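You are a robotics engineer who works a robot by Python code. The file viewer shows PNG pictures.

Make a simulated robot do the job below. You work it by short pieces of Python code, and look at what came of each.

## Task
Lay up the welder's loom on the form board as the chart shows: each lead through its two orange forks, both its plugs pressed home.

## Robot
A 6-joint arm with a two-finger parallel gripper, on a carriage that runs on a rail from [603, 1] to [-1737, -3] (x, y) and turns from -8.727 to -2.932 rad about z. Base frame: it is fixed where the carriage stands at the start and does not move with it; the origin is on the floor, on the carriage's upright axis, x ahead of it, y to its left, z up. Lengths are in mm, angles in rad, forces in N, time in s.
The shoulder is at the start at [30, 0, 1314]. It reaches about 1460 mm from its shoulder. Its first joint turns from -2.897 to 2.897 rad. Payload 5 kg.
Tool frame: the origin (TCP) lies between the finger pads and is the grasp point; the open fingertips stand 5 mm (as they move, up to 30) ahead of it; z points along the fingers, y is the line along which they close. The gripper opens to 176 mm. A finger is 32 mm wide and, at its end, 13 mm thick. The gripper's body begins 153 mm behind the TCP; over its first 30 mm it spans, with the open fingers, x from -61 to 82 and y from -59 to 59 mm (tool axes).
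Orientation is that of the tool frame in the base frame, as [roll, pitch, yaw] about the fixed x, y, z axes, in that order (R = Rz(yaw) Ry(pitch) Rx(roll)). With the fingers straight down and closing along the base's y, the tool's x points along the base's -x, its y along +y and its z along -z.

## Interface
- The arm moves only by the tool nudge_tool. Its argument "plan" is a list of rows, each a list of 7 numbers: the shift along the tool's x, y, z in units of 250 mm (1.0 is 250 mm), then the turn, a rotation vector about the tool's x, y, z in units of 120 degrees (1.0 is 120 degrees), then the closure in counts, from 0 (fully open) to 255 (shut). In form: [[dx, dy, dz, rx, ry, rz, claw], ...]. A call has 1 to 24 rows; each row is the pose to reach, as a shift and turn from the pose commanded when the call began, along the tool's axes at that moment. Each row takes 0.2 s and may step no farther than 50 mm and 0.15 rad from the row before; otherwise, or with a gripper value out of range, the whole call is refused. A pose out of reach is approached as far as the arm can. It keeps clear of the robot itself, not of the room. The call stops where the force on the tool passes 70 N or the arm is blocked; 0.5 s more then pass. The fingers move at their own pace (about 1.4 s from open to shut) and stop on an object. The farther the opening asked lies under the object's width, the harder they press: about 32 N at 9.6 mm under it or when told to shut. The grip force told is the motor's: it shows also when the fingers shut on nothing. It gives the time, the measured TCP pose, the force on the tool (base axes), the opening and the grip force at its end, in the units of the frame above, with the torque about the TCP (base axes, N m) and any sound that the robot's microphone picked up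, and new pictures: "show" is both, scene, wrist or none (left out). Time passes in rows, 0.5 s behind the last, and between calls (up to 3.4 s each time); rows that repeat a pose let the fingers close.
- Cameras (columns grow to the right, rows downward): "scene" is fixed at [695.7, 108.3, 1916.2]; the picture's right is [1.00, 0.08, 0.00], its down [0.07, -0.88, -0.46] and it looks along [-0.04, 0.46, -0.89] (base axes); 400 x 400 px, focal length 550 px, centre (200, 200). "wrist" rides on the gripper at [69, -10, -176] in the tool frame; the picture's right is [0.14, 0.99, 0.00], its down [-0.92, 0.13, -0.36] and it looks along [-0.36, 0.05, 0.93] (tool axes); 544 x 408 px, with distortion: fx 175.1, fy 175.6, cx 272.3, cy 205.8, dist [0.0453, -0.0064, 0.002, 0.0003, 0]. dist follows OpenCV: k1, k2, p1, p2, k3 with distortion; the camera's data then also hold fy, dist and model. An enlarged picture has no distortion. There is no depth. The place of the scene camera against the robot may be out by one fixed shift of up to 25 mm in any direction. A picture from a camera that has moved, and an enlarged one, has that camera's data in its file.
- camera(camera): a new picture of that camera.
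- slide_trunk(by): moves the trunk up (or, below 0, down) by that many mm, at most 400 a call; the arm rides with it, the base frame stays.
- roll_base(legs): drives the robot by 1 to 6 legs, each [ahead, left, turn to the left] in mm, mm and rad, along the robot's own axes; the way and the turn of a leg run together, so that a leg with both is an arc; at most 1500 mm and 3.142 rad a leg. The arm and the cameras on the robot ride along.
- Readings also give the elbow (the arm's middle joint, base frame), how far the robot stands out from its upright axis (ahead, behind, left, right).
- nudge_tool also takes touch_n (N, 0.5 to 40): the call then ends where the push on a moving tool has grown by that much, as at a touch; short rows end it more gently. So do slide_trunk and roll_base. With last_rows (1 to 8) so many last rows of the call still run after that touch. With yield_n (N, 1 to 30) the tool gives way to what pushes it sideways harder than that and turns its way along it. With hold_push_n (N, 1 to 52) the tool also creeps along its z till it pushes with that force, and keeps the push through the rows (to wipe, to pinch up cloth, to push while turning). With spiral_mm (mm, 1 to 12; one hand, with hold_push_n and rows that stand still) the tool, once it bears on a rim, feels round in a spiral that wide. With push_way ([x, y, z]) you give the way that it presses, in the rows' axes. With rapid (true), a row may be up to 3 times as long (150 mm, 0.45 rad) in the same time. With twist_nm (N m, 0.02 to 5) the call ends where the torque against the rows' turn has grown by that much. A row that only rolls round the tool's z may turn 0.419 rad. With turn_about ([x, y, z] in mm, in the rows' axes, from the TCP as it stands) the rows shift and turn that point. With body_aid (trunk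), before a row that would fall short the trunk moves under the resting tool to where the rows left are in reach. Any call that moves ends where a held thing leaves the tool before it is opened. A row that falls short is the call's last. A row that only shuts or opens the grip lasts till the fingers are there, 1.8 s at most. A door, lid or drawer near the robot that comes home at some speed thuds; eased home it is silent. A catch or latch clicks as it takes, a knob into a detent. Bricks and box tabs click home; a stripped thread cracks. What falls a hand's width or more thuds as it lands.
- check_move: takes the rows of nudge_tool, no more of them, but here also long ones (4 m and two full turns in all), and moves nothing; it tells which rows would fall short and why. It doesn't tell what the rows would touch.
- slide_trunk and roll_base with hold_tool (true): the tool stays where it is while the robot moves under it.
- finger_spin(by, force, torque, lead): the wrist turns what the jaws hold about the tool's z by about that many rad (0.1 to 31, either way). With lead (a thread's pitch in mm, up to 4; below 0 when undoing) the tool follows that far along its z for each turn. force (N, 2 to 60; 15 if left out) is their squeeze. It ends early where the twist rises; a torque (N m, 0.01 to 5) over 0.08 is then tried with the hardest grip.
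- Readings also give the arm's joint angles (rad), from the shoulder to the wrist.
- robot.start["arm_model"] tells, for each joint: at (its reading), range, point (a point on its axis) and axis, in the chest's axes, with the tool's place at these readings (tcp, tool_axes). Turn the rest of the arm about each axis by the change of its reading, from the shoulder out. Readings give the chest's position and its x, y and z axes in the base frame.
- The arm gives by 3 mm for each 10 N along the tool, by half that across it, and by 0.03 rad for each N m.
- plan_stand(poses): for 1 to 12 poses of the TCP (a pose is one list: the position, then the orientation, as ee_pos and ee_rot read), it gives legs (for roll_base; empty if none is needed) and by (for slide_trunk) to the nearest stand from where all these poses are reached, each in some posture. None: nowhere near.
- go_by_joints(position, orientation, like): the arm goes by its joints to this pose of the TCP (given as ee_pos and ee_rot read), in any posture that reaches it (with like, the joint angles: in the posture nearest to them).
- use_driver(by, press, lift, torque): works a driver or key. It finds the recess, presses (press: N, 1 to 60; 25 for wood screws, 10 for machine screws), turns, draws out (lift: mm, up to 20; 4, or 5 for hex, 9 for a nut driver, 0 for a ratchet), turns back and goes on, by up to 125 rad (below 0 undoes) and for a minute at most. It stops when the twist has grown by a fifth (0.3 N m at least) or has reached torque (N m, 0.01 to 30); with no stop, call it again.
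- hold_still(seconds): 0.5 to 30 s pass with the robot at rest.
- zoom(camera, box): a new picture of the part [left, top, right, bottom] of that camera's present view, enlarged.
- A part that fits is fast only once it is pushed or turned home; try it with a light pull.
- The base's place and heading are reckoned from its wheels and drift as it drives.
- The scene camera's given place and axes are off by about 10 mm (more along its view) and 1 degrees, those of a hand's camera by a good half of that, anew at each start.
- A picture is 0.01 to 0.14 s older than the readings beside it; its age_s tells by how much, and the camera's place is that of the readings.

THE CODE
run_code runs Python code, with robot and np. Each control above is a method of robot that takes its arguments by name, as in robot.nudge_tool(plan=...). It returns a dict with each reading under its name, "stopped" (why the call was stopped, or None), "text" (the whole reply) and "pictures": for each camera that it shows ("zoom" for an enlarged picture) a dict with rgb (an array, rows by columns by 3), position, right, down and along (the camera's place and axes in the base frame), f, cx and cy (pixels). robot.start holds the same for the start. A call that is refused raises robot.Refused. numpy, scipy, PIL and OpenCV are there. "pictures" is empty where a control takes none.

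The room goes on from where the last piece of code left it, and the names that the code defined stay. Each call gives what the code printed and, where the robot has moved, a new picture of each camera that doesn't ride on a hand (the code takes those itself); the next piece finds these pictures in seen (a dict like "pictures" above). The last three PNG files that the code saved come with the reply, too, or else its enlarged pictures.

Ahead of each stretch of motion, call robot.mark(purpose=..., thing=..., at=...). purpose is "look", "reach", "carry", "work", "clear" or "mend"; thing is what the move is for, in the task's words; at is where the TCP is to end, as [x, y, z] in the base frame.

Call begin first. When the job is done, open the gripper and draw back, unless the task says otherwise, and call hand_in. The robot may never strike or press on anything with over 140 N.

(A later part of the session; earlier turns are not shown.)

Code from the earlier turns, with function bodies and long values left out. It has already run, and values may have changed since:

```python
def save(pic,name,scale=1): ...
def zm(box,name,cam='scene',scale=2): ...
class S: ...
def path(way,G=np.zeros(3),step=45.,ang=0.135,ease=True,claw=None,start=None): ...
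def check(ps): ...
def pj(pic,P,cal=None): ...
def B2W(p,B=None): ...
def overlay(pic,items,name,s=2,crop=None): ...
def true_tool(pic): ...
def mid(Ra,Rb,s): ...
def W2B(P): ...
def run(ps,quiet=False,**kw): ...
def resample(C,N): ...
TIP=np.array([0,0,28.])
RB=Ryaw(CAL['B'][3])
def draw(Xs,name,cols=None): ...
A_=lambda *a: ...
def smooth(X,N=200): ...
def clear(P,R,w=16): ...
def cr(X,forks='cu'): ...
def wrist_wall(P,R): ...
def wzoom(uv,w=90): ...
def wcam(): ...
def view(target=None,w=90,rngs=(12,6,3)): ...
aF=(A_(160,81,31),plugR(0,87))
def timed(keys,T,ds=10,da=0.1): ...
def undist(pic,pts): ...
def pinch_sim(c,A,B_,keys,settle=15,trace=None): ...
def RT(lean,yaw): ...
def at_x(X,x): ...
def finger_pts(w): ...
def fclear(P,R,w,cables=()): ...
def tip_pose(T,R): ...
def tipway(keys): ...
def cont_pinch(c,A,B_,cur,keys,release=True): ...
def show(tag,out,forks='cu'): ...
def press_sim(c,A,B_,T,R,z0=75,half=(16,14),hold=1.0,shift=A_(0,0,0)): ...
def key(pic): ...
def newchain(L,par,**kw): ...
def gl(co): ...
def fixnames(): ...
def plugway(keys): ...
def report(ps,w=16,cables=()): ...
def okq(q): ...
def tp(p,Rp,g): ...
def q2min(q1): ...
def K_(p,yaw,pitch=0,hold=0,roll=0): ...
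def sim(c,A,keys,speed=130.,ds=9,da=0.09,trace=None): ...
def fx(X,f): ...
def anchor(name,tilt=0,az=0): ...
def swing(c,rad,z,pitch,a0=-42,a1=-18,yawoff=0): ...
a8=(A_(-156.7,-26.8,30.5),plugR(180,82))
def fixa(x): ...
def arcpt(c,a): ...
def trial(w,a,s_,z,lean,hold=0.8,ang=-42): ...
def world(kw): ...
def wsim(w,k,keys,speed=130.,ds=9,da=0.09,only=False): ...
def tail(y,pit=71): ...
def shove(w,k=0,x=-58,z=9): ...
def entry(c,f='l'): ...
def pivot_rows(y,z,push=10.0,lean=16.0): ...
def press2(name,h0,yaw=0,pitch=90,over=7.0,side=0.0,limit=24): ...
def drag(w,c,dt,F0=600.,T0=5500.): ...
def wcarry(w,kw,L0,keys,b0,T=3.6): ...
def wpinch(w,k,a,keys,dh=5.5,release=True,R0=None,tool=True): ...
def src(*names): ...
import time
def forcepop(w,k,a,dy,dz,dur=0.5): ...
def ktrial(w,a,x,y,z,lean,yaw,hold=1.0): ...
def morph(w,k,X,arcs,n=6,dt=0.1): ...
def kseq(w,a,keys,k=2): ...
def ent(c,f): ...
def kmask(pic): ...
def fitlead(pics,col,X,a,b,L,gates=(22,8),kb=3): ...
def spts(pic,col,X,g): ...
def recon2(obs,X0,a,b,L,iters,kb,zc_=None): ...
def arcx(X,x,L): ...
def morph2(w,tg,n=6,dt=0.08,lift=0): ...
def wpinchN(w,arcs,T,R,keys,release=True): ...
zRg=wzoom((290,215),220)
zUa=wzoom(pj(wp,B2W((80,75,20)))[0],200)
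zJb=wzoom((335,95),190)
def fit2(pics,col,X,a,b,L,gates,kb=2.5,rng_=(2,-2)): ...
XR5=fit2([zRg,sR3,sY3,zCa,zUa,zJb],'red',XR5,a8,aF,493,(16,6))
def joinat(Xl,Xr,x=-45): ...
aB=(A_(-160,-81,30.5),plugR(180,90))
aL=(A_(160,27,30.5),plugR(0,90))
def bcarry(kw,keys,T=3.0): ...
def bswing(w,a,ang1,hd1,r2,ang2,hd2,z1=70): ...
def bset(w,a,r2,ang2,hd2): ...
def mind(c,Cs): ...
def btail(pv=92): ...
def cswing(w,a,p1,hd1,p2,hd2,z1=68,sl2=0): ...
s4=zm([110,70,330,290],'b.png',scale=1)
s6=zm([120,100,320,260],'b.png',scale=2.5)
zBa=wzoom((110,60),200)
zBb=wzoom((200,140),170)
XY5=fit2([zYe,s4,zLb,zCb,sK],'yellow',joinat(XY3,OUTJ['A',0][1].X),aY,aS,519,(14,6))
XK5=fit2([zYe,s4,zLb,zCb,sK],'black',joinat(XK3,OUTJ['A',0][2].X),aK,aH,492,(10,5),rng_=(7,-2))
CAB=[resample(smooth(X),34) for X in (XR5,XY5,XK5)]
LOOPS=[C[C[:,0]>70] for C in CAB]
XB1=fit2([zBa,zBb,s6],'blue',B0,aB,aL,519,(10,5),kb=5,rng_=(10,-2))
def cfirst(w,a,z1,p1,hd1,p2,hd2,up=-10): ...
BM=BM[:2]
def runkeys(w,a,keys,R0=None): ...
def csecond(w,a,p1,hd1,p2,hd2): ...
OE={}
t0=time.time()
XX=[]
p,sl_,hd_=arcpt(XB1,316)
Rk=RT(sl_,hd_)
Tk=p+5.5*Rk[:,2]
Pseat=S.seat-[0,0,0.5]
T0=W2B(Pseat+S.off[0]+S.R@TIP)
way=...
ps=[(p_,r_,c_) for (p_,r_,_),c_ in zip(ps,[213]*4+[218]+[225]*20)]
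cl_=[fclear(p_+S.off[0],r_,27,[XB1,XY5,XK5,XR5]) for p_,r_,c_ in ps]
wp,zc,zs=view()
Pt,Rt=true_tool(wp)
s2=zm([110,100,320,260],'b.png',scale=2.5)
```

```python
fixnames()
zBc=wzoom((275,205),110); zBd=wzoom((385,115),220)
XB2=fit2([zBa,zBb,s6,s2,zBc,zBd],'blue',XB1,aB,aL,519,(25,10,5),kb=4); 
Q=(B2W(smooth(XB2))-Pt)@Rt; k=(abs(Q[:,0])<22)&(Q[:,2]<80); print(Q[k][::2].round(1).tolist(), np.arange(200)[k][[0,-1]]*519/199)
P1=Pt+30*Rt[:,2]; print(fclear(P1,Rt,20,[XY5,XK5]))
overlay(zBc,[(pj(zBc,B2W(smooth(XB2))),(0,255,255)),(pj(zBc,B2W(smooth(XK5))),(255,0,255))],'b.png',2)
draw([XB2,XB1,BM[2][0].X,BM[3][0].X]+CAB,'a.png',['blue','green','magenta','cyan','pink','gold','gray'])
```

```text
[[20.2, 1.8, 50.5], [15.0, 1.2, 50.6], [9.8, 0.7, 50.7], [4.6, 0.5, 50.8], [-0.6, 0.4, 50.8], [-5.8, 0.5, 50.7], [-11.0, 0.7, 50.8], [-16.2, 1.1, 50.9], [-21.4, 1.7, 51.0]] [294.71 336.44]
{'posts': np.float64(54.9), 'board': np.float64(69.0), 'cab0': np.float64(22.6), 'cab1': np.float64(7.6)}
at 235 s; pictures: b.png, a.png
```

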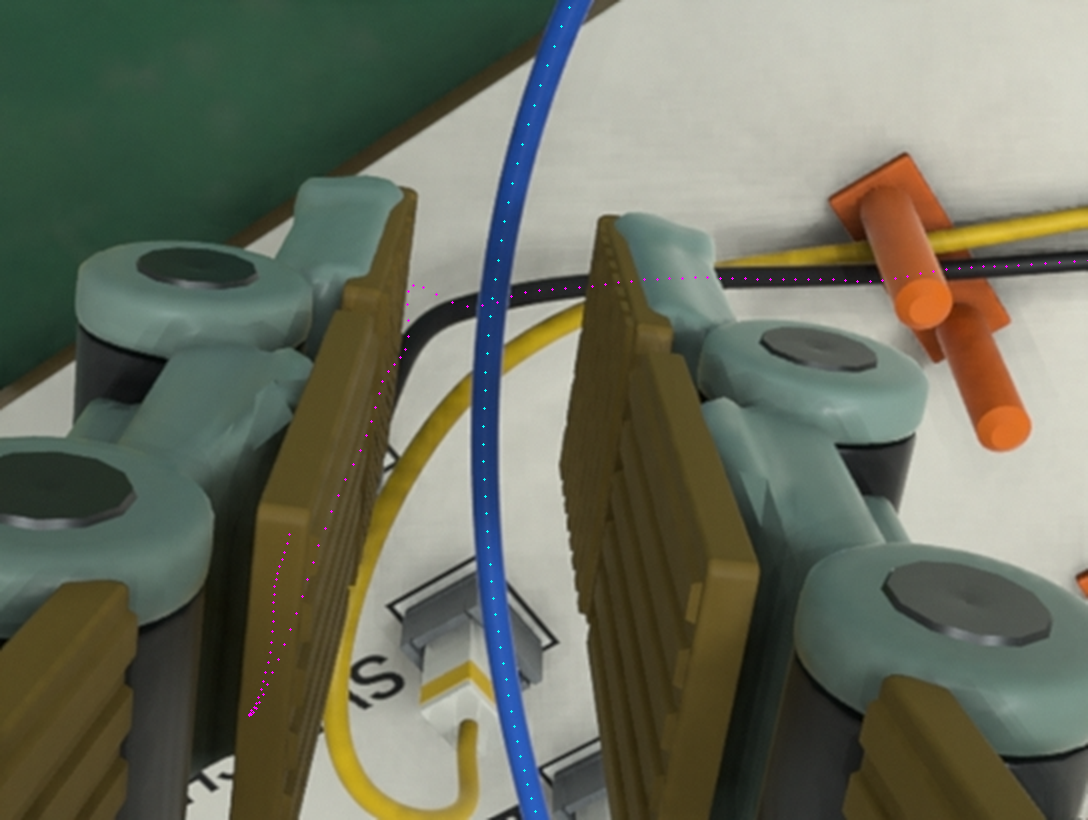

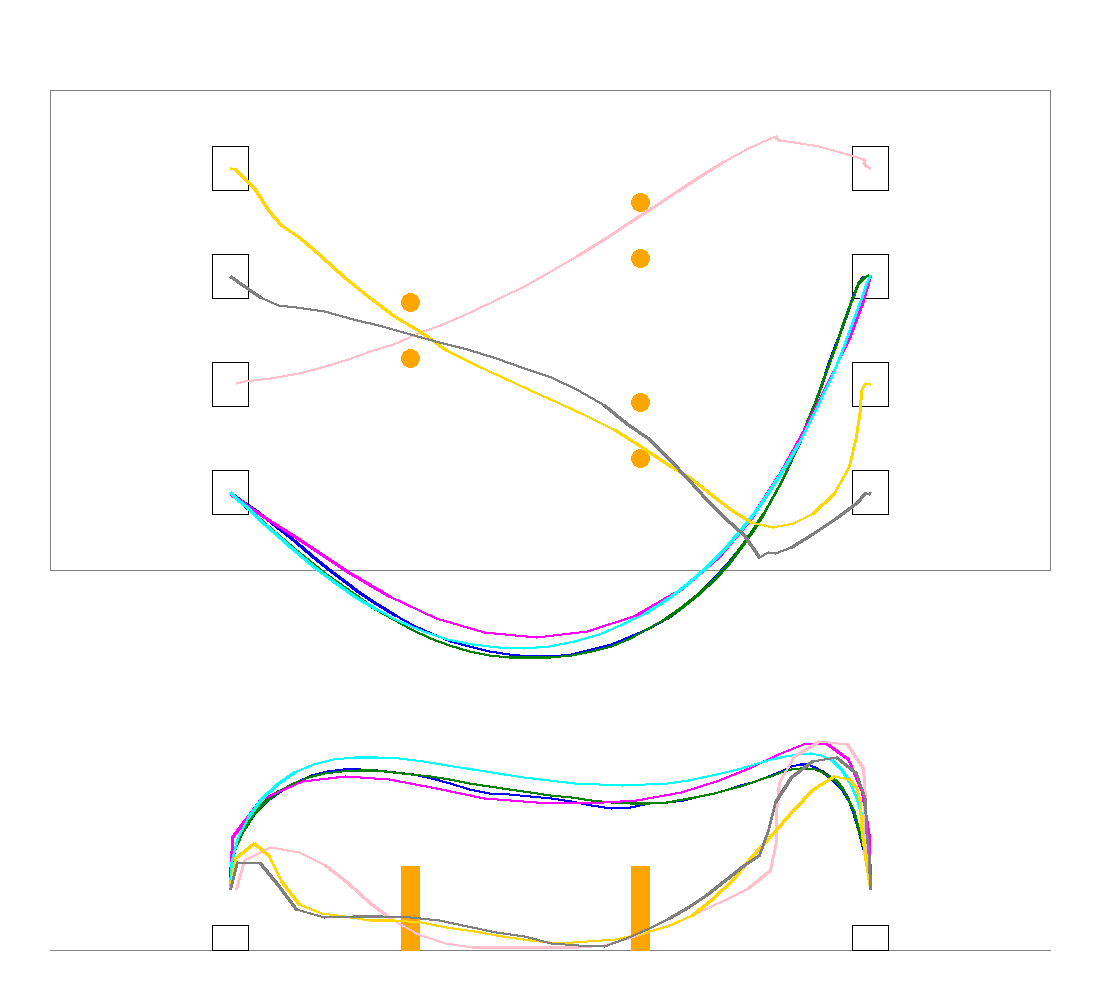

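```python
S.off=(A_(1.4,-1.6,0.2),np.eye(3))
P1=S.P+28.6*S.R[:,2]+0.5*S.R[:,1]
ps=path([(P1,S.R)],step=18,claw=230)
kK=[(A_(78,-103,98),RT(-12,45)),(A_(68,-62,109),RT(-16,41)),(A_(56,0,104),RT(-24,33)),(A_(54,52,74),RT(-32,26))]
ps2=path(tipway(kK),G=TIP,step=24,ang=0.1,start=(P1,S.R)); ps2=[(p_,r_,255) for p_,r_,c_ in ps2]; report(ps2,4,CAB)
assert check(ps+ps2).startswith('every')
robot.mark(purpose='reach',thing='pinch the blue lead',at=[float(v) for v in P1])
r=run(ps+[(P1,S.R,255)]*2)
if 1.5<r['width']<6:
    robot.mark(purpose='carry',thing='blue lead over the upper fork',at=[float(v) for v in ps2[-1][0]])
    r=run(ps2)
wp,zc,zs=view(); Pt,Rt=true_tool(wp); print(W2B(Pt+Rt@TIP)); zq=wzoom((265,130),260); save(zq,'a.png',2); s2=zm([120,80,300,230],'b.png',scale=2.5)
```

```text
[  83. -115.   85.] 255 {'chart': 251, 'wall': 218, 'posts': 65, 'board': 82, 'table': 94} {'cab0': 170.0, 'cab1': 29.7, 'cab2': 15.2} [ 0.07  1.88 -0.04  0.51  0.15]
[  77. -100.  100.] 255 {'chart': 241, 'wall': 227, 'posts': 66, 'board': 96, 'table': 108} {'cab0': 165.4, 'cab1': 39.7, 'cab2': 28.4} [ 0.04  1.87 -0.07  0.51  0.23]
[ 72. -79. 107.] 255 {'chart': 226, 'wall': 238, 'posts': 64, 'board': 103, 'table': 115} {'cab0': 154.9, 'cab1': 50.0, 'cab2': 44.8} [ 0.01  1.87 -0.12  0.49  0.34]
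[ 67. -58. 109.] 255 {'chart': 208, 'wall': 248, 'posts': 62, 'board': 104, 'table': 116} {'cab0': 140.4, 'cab1': 62.5, 'cab2': 61.6} [-0.02  1.86 -0.19  0.46  0.46]
[ 62. -36. 108.] 255 {'chart': 189, 'wall': 262, 'posts': 61, 'board': 103, 'table': 115} {'cab0': 123.6, 'cab1': 76.6, 'cab2': 79.5} [-0.05  1.86 -0.31  0.43  0.65]
[ 58. -14. 106.] 255 {'chart': 169, 'wall': 275, 'posts': 58, 'board': 100, 'table': 112} {'cab0': 107.0, 'cab1': 87.3, 'cab2': 89.1} [-0.09  1.85 -0.45  0.41  0.86]
[ 56.   7. 102.] 255 {'chart': 149, 'wall': 285, 'posts': 60, 'board': 96, 'table': 108} {'cab0': 90.4, 'cab1': 95.7, 'cab2': 94.6} [-0.13  1.84 -0.62  0.4   1.1 ]
[55. 27. 93.] 255 {'chart': 127, 'wall': 287, 'posts': 45, 'board': 86, 'table': 98} {'cab0': 75.0, 'cab1': 99.9, 'cab2': 96.5} [-0.16  1.83 -0.81  0.4   1.34]
[54. 45. 80.] 255 {'chart': 106, 'wall': 288, 'posts': 29, 'board': 72, 'table': 84} {'cab0': 62.5, 'cab1': 100.6, 'cab2': 95.4} [-0.19  1.82 -0.98  0.41  1.57]
[54. 52. 74.] 255 {'chart': 97, 'wall': 289, 'posts': 24, 'board': 66, 'table': 78} {'cab0': 56.0, 'cab1': 101.5, 'cab2': 95.3} [-0.2   1.82 -1.05  0.43  1.66]
every row is in reach
t 236.2 pos [745.8, 638.8, 935.1] rot [3.14, 0.177, -2.314] F [0.2, -0.2, 0.4] M [-0.01, -0.02, -0.01] w 3.1 gf 31.2 q [0.084, 0.572, 0.0, 1.885, -0.026, 0.508, 0.105] | stopped: None
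    {'mean force': [0.37, -0.08, -0.09], "joints allow a turn about the tool's z of": [2.793, -3.142]}
   off cmd [ 3.56 -2.03 -0.12] [0.09 0.04 0.1 ]
t 238.8 pos [702.6, 810.0, 930.4] rot [3.136, 0.559, -2.687] F [0.0, -0.1, 0.2] M [0.0, 0.02, -0.01] w 3.1 gf 31.7 q [-0.197, 0.668, 0.0, 1.817, -1.045, 0.419, 1.66] | stopped: None
    {"joints allow a turn about the tool's z of": [1.396, -4.712]}
   off cmd [ 1.76 -0.77 -0.56] [0.26 0.09 0.14]
view: n 230 med 0.23 inl 0.96 dv [ 0.45  0.58 -1.22 -2.49 -3.37  2.15]
true-cmd [1.09 0.26 1.34] [ 7.09 -0.8  -0.73] true-read [-0.67  1.03  1.9 ]
[53.72 54.02 75.2 ]
at 239 s; pictures: scene, a.png, b.png
```

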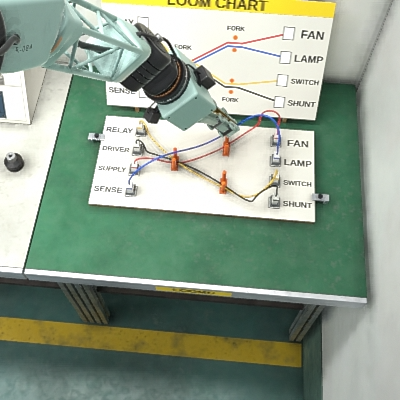

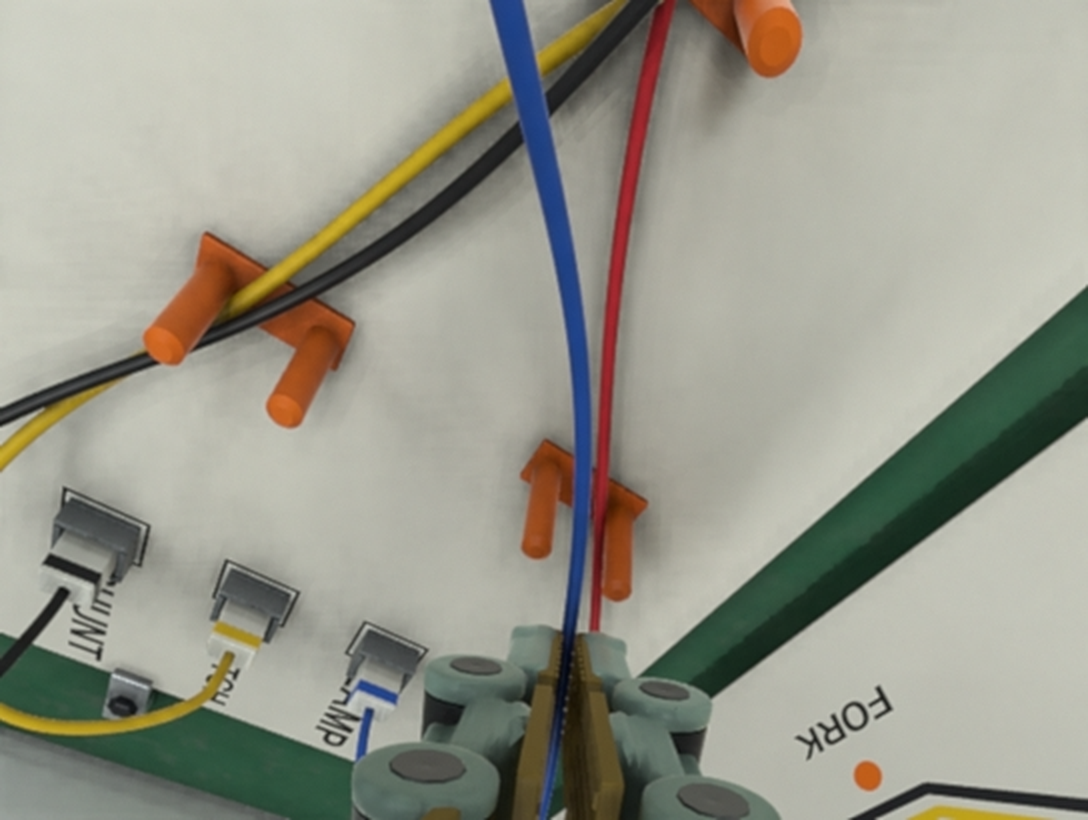

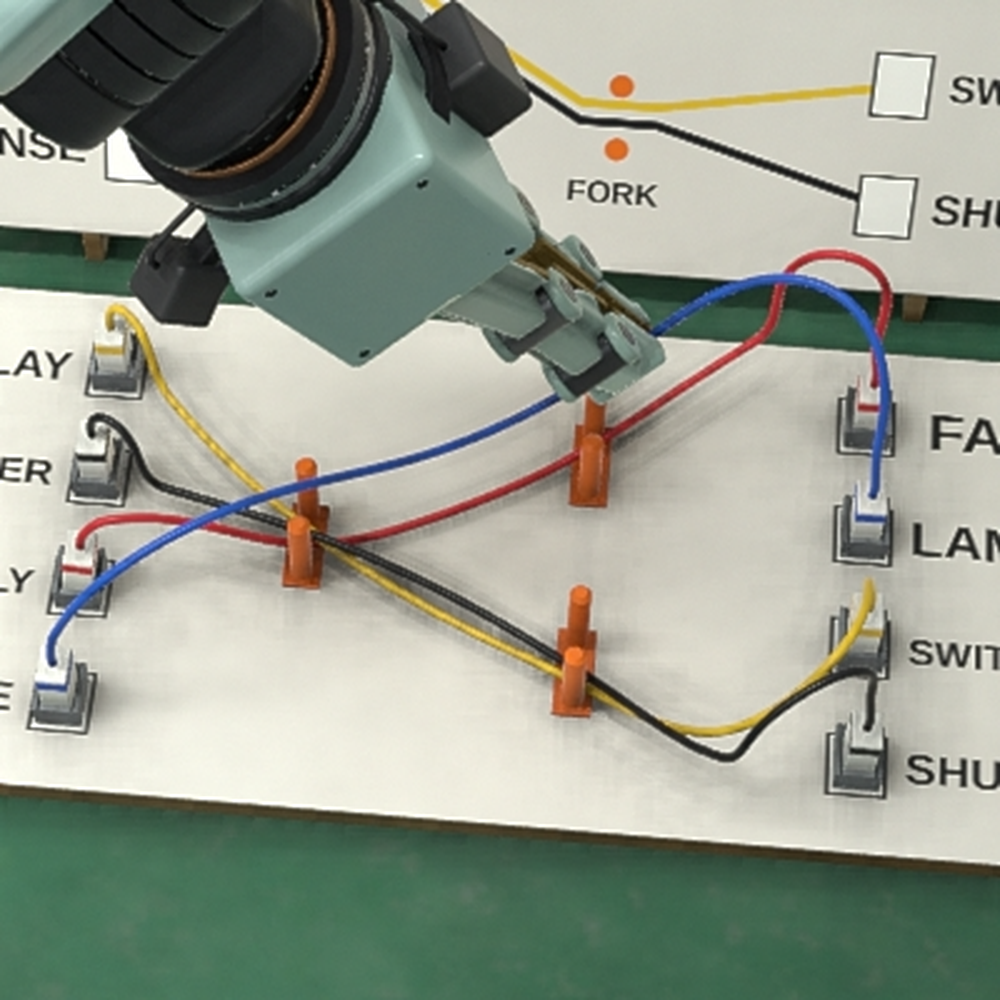

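```python
S.off=(A_(1.5,-0.8,0.9),np.eye(3))
kK=[(A_(76,55,46),RT(-22,13)),(A_(87,46,22),RT(-10,-3)),(A_(95,37,3),RT(0,-18))]
ps=path(tipway(kK),G=TIP,step=14,ang=0.11); cl_=[fclear(p_+S.off[0],r_,4,CAB[:1]) for p_,r_,c_ in ps]; print([[float(v) for v in c_.values()] for c_ in cl_])
assert check(ps).startswith('every') and min(c_['posts'] for c_ in cl_)>6
robot.mark(purpose='work',thing='press the blue lead down into the upper fork',at=[float(v) for v in ps[-1][0]])
r=run(ps)
wp,zc,zs=view(); Pt,Rt=true_tool(wp); print(W2B(Pt+Rt@TIP)); save(wzoom((272,190),260),'a.png',2); s2=zm([120,80,300,230],'b.png',scale=2.5)
for w_ in (45,52,58): print(w_,fclear(Pt,Rt,w_,CAB[:2]))
```

```text
[[20.0, 61.0, 50.4], [11.6, 51.4, 39.1], [9.5, 42.3, 28.3], [11.9, 34.7, 20.1], [14.6, 28.2, 14.1], [17.2, 22.3, 10.9], [17.9, 16.4, 11.5], [18.5, 10.7, 15.1], [21.1, 5.3, 19.3], [22.7, 3.0, 20.9]]
t 241.1 pos [757.6, 800.5, 863.7] rot [3.141, -0.002, 2.83] F [-1.2, 0.6, 0.1] M [0.04, 0.07, 0.01] w 3.1 gf 31.8 q [-0.01, 0.873, 0.0, 1.382, 0.002, 0.885, 1.312] | stopped: None
    {"joints allow a turn about the tool's z of": [1.571, -4.189]}
   off cmd [ 2.51 -1.05  0.19] [0.07 0.1  0.07]
view: n 97 med 0.09 inl 0.86 dv [-0.12 -1.09 -2.14 -5.69 -2.02 -4.43]
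true-cmd [ 1.05 -0.26  2.16] [-1.45 -5.51  5.3 ] true-read [-1.46  0.79  1.97]
[94.71 37.5   4.26]
45 {'posts': np.float64(26.3), 'board': np.float64(4.2), 'cab0': np.float64(7.4), 'cab1': np.float64(57.1)}
52 {'posts': np.float64(27.4), 'board': np.float64(4.2), 'cab0': np.float64(5.1), 'cab1': np.float64(57.0)}
58 {'posts': np.float64(26.5), 'board': np.float64(4.2), 'cab0': np.float64(3.1), 'cab1': np.float64(57.0)}
at 241 s; pictures: scene, a.png, b.png
```

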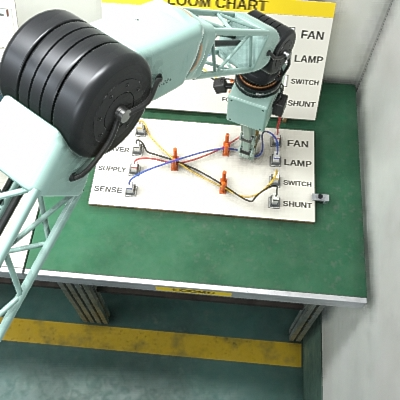

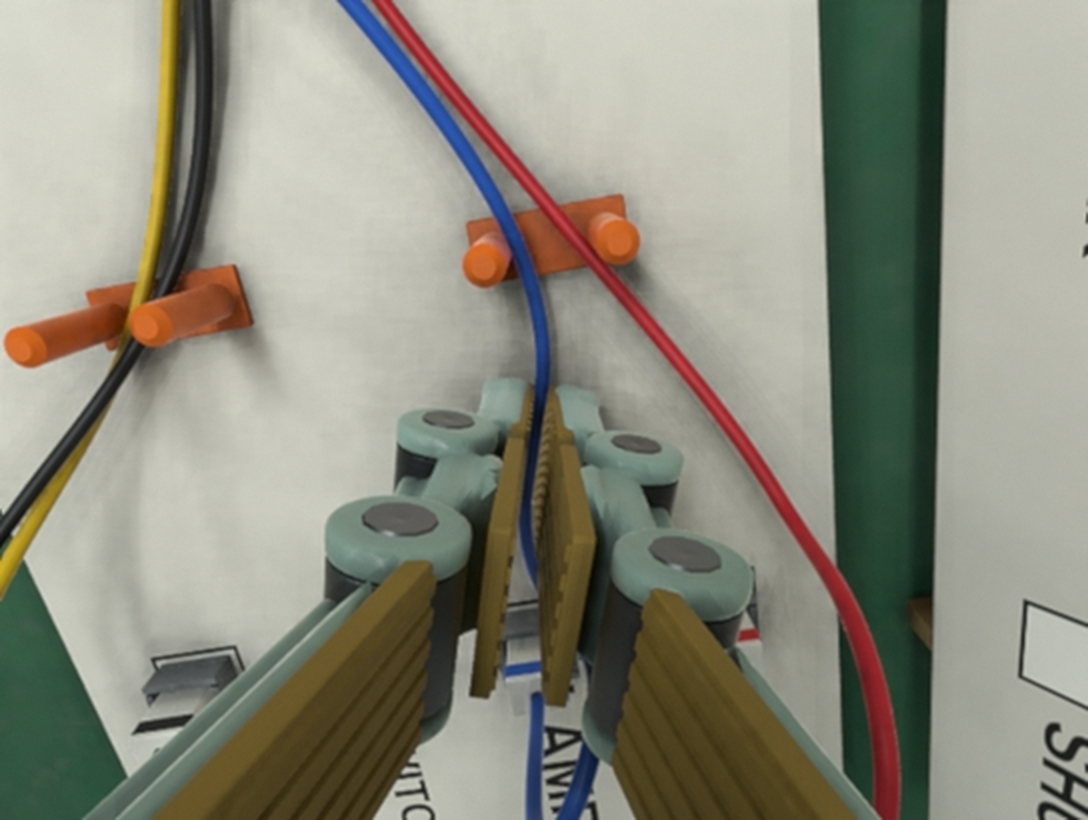

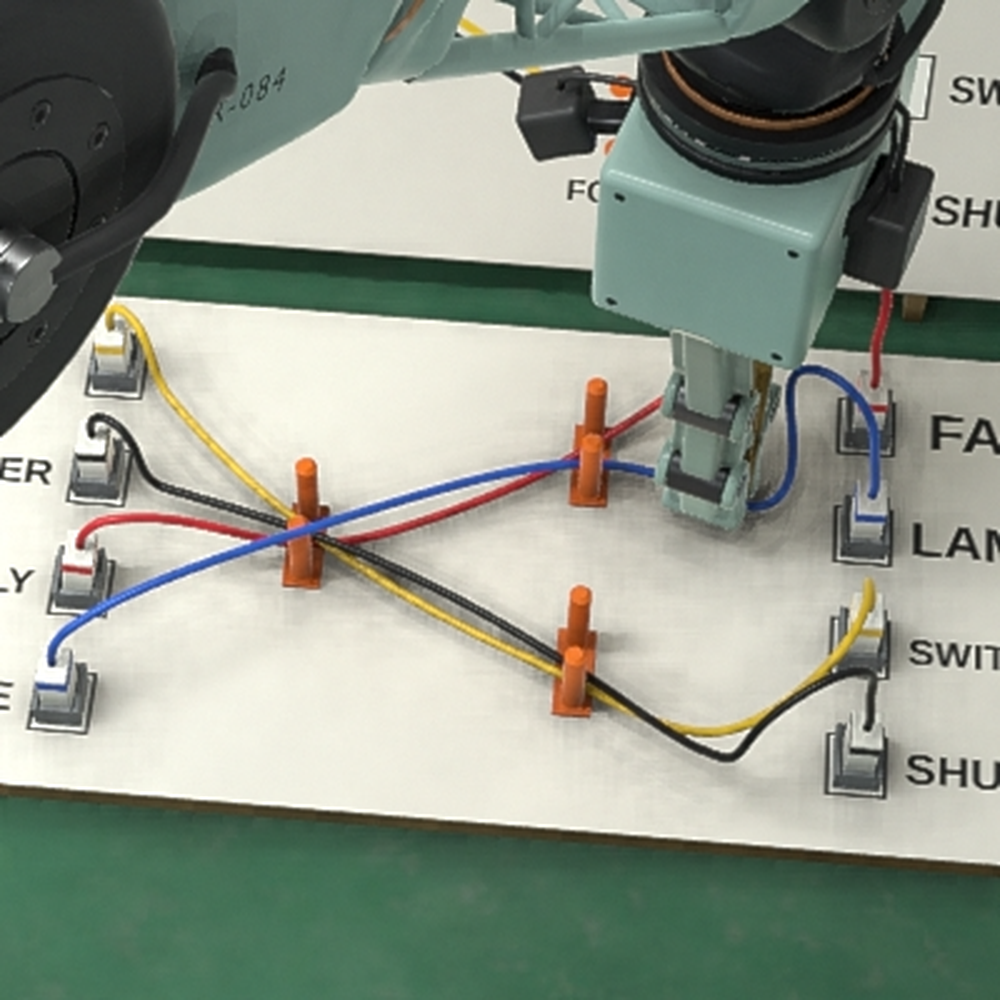

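```python
robot.mark(purpose='clear',thing='blue lead',at=[float(v) for v in S.P])
r=run([(S.P,S.R,179)])
wp,zc,zs=view(); Pt,Rt=true_tool(wp); zL=wzoom((272,205),260); save(zL,'a.png',2); s2=zm([120,80,300,230],'b.png',scale=2.5); zL2=wzoom((200,50),220)
```

```text
t 242.3 pos [757.5, 800.6, 863.3] rot [-3.14, -0.002, 2.83] F [0.6, -0.1, 0.4] M [0.03, 0.01, -0.01] w 51.8 gf 0.0 q [-0.01, 0.874, 0.0, 1.381, 0.002, 0.888, 1.314] | stopped: None
    {'mean force': [0.07, 0.12, 0.21], "joints allow a turn about the tool's z of": [1.571, -4.189]}
   off cmd [ 2.41 -0.95 -0.21] [-0.05  0.14  0.07]
view: n 65 med 0.21 inl 0.92 dv [-0.56 -0.41 -1.04 -3.31  0.35  0.39]
true-cmd [ 1.09 -0.42  1.44] [-0.32 -3.52  0.28] true-read [-1.32  0.53  1.65]
at 242 s; pictures: scene, a.png, b.png
```

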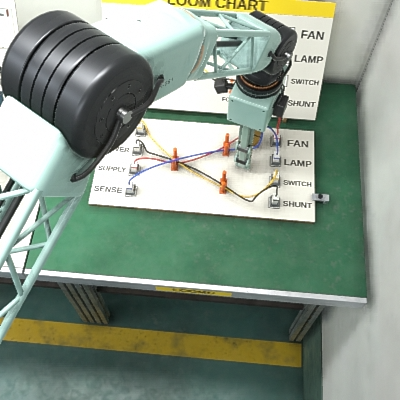

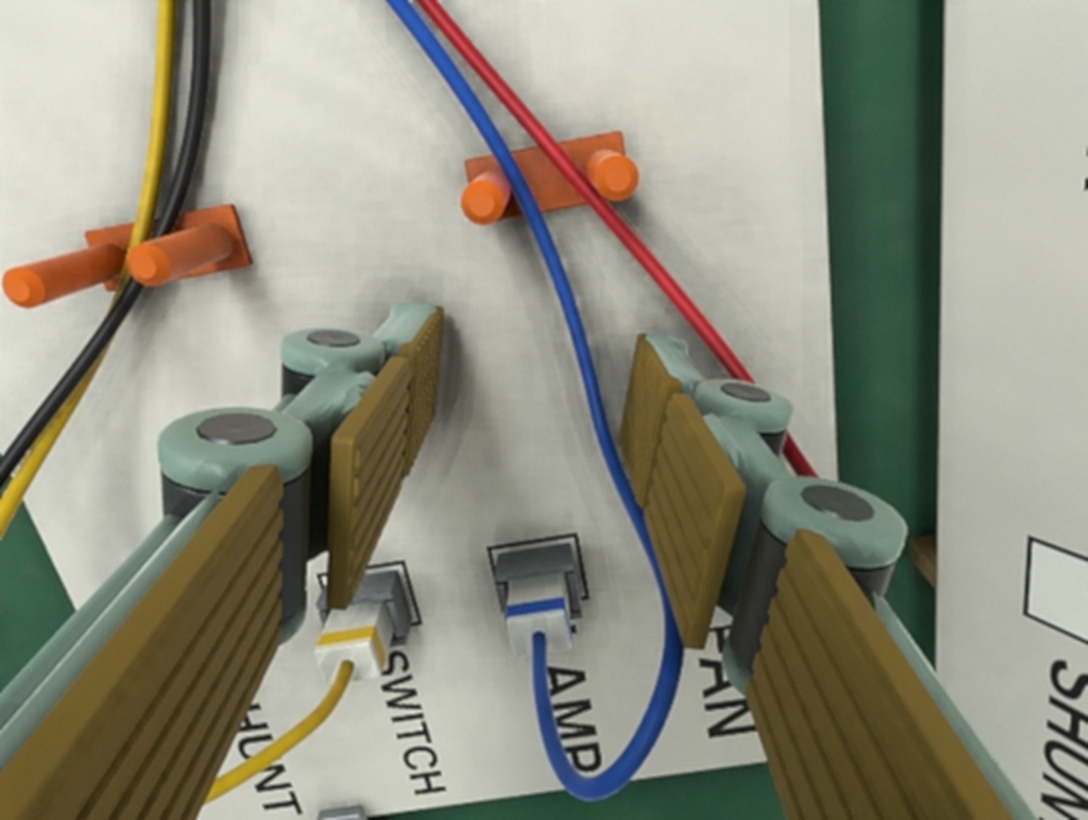

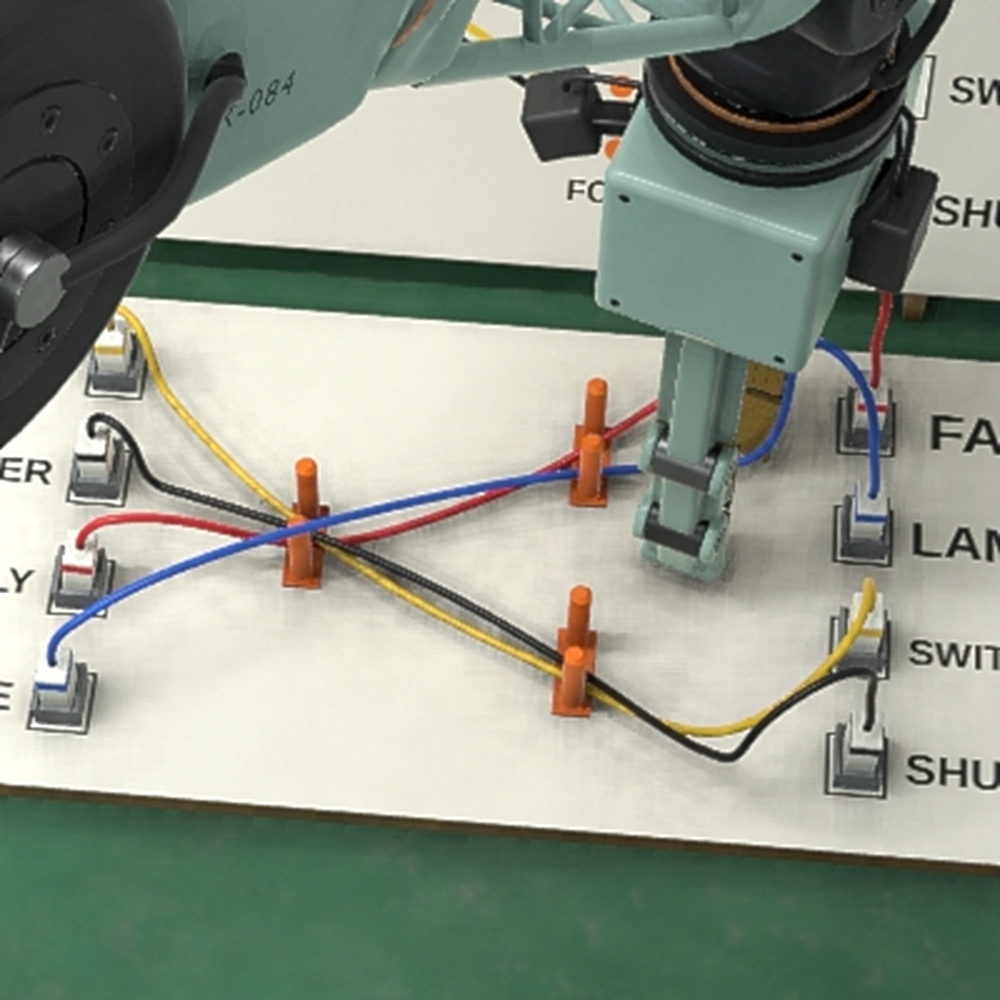

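```python
fixnames(); t0=time.time()
sB=robot.zoom(camera='scene',box=[120,100,220,200])['pictures']['zoom']; sB2=robot.zoom(camera='scene',box=[205,95,295,185])['pictures']['zoom']
X0=resample(smooth(OE[320,2][0][0].X),51)
XB3=fit2([zL,zL2,sB,sB2],'blue',X0,aB,aL,519,(20,10,5),kb=3); XR6=fit2([zL,zL2,sB,sB2,zRg,zUa,zJb,s4],'red',XR5,a8,aF,493,(8,5)); print(cr(XB3,'cu'),cr(XR6,'cu'))
for a in (80,90,100): print(a,arcpt(XB3,a))
T0=A_(95,37.3,3.5); Rf=RT(0,-18); Cr_=T0+Rf[:,1]*32
def cl2(T,R,w=52): P,Rw=tip_pose(T,R); f=fclear(P,Rw,w,[smooth(XB3,60),smooth(XR6,60)]); return [float(f[k]) for k in('cab0','cab1','posts')]
print(cl2(T0,Rf))
for dz,dx,dy,yw in [(8,-3,0,-10),(8,-3,1,-8),(18,-7,0,-2),(18,-7,1,-2),(18,-9,2,0),(32,-14,0,4),(32,-14,2,6),(50,-24,0,10),(50,-28,-3,10),(70,-40,-8,14)]:
    R_=RT(0,yw); T=Cr_+[dx,dy,dz]-R_[:,1]*32; print((dz,dx,dy,yw),T.round(),cl2(T,R_))
draw([XB3,XR6,XY5,XK5],'a.png',['blue','red','gold','black']); print(time.time()-t0)
```

```text
{'c': [(-20.0, 45.7)], 'u': [(-6.8, 8.3)]} {'c': [(-4.0, 9.5)], 'u': [(6.8, 7.6)]}
80 (array([-103.12,  -36.67,   46.98]), np.float64(0.8339763891257016), np.float64(28.547249711664666))
90 (array([-94.28, -32.  ,  46.75]), np.float64(1.4508855359877593), np.float64(27.397858065721476))
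100 (array([-85.36, -27.48,  46.46]), np.float64(1.9985199026350065), np.float64(26.60922830250465))
[-0.1, 5.2, 27.8]
(8, -3, 0, -10) [96. 36. 12.] [2.5, 4.4, 31.7]
(8, -3, 1, -8) [97. 37. 12.] [3.5, 3.8, 33.4]
(18, -7, 0, -2) [97. 36. 22.] [5.7, 3.3, 32.0]
(18, -7, 1, -2) [97. 37. 22.] [6.6, 2.5, 32.0]
(18, -9, 2, 0) [96. 38. 22.] [8.8, 1.0, 30.2]
(32, -14, 0, 4) [93. 36. 36.] [13.1, 6.0, 25.4]
(32, -14, 2, 6) [94. 38. 36.] [14.2, 5.4, 25.6]
(50, -24, 0, 10) [86. 36. 54.] [28.6, 18.4, 21.3]
(50, -28, -3, 10) [82. 33. 54.] [31.3, 23.2, 18.6]
(70, -40, -8, 14) [73. 29. 74.] [52.8, 43.0, 32.0]
17.36435103416443
at 242 s; pictures: a.png
```

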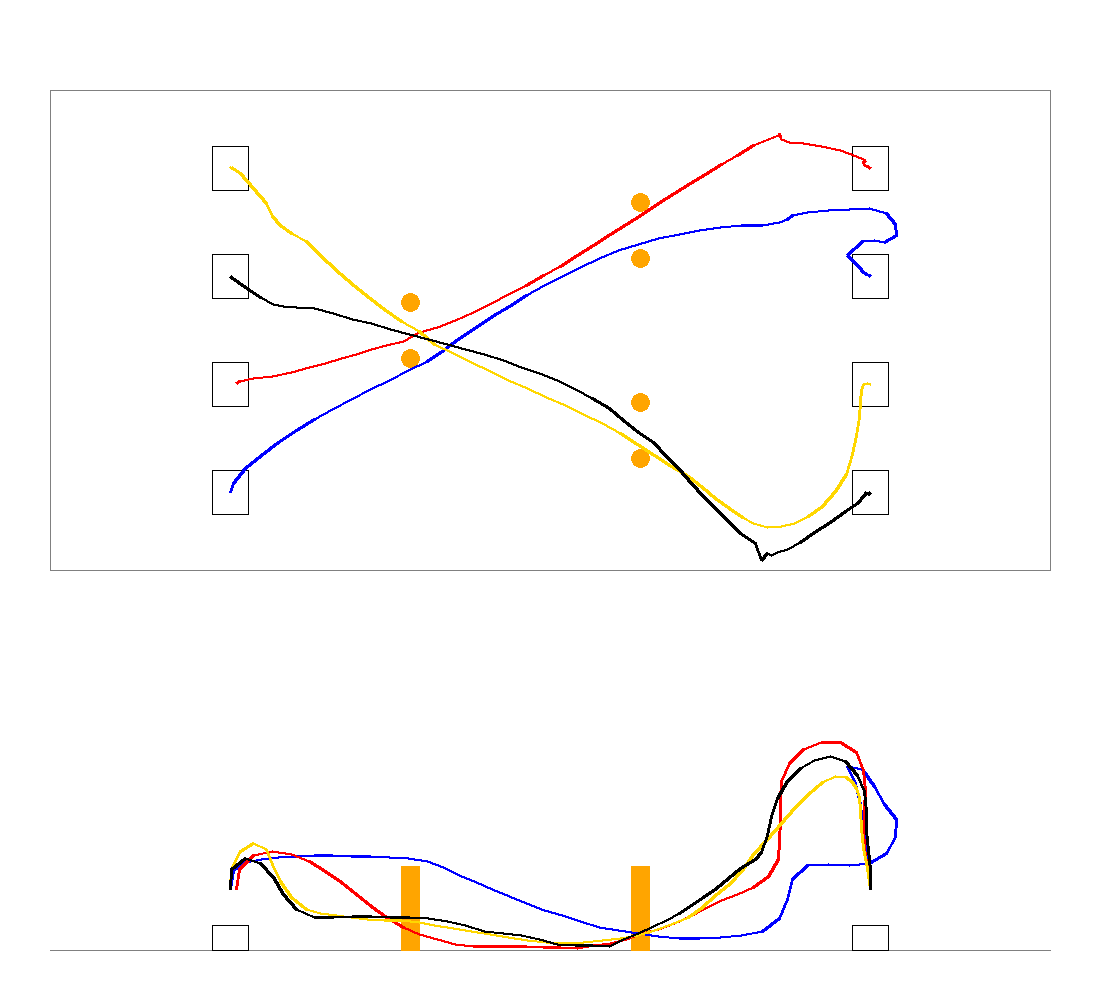

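```python
fixnames()
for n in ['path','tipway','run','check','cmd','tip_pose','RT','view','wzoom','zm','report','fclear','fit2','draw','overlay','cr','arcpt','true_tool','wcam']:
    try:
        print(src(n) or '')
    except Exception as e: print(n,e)
```

```text
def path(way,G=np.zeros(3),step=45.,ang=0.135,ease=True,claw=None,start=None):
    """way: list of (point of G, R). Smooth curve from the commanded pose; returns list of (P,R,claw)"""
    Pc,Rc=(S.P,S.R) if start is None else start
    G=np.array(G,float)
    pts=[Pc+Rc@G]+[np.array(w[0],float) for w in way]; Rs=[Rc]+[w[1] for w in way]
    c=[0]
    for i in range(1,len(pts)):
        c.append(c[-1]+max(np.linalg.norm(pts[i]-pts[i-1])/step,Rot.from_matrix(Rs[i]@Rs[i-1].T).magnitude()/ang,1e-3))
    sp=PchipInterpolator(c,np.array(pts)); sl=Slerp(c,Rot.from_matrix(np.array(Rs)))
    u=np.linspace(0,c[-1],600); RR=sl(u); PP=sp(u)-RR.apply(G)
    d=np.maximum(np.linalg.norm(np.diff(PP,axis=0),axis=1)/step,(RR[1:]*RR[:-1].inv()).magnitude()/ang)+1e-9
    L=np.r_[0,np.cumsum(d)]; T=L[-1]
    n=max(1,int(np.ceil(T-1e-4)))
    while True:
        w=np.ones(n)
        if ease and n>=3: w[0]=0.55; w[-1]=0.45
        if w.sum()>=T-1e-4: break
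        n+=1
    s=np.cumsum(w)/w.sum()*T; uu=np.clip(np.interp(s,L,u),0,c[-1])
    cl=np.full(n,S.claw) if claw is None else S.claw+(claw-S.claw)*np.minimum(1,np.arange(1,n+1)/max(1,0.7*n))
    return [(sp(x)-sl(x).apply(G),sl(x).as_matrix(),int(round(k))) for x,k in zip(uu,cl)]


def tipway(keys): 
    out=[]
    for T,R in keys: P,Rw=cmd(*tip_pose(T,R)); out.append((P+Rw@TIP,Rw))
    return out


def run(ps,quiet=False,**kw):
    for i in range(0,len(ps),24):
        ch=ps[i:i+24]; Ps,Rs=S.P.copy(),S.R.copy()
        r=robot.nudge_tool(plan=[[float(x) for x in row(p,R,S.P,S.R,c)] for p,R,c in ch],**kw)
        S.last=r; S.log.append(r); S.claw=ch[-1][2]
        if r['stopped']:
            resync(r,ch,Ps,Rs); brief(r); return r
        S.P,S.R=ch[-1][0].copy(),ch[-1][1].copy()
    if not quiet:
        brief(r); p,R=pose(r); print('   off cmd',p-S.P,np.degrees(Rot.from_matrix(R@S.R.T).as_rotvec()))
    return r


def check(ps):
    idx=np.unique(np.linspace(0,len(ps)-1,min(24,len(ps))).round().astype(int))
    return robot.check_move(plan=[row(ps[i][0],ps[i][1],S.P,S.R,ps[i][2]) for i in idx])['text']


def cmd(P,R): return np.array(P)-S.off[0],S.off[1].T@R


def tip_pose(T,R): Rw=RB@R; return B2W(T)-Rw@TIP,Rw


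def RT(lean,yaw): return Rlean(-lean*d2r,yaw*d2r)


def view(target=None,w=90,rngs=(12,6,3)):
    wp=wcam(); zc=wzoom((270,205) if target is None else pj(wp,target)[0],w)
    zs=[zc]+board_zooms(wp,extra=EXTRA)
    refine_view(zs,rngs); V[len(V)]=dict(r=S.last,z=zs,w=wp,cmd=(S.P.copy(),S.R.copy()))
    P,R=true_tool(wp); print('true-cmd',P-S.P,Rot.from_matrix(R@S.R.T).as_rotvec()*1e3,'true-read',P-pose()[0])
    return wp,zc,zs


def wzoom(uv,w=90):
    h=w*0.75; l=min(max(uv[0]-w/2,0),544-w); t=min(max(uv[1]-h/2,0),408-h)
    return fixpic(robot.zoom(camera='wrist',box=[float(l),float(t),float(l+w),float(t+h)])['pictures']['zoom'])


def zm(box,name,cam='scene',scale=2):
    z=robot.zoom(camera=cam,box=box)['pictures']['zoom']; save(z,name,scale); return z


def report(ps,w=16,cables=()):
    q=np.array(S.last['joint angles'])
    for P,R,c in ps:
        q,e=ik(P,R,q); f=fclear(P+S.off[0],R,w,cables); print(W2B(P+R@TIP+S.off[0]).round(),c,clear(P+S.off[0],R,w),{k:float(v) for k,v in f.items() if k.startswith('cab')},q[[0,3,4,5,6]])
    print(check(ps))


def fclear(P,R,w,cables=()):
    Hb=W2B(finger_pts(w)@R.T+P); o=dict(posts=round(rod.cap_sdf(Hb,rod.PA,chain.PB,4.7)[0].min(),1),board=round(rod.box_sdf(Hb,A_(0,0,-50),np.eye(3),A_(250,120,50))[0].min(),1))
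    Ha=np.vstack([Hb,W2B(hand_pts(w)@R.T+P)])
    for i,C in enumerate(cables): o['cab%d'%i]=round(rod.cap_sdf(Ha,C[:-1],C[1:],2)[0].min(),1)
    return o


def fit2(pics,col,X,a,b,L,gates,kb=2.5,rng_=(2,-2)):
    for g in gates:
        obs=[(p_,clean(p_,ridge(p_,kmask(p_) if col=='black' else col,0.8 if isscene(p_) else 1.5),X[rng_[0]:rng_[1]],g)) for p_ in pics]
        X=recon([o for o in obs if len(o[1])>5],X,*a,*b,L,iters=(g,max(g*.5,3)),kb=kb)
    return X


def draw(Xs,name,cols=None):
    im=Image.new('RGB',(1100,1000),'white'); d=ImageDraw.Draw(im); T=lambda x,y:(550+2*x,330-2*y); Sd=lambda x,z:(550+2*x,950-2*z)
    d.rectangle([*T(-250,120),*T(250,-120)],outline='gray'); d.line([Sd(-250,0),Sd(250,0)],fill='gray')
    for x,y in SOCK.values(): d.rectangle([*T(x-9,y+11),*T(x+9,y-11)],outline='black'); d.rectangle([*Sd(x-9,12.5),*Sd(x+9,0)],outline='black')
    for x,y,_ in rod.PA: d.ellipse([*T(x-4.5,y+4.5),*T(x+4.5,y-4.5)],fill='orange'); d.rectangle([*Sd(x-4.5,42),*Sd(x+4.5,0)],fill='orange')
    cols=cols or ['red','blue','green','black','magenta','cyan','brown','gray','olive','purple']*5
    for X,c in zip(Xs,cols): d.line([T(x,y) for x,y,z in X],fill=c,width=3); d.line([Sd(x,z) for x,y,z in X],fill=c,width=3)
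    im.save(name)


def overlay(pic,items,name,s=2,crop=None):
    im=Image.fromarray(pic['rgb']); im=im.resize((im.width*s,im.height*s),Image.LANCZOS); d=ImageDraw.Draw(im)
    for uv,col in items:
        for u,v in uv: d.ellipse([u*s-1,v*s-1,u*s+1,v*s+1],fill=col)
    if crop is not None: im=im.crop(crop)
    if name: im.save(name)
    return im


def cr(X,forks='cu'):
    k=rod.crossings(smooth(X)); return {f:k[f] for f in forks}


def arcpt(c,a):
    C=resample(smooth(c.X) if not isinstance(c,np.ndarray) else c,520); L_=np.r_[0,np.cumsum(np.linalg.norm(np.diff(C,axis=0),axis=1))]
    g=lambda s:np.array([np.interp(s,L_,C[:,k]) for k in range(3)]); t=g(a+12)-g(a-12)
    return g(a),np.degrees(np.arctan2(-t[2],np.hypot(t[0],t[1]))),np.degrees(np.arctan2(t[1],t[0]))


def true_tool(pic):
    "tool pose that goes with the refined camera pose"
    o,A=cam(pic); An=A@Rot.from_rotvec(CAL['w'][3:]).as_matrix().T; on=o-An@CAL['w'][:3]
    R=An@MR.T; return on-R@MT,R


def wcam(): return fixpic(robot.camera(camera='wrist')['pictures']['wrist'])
at 242 s; pictures: none, as the robot has not moved
```

```python
print(S.off, S.claw, W2B(S.P+S.R@TIP+S.off[0]))
z=zm([40,60,400,330],'a.png',scale=2)
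wp=wcam(); save(wp,'b.png',2)
zc=wzoom((270,205),140); save(zc,'c.png',2)
print(z['rgb'].shape)
```

```text
(array([ 1.5, -0.8,  0.9]), array([[1., 0., 0.],
       [0., 1., 0.],
       [0., 0., 1.]])) 179 [95. 37.  3.]
(400, 400, 3)
at 242 s; pictures: a.png, b.png, c.png
```

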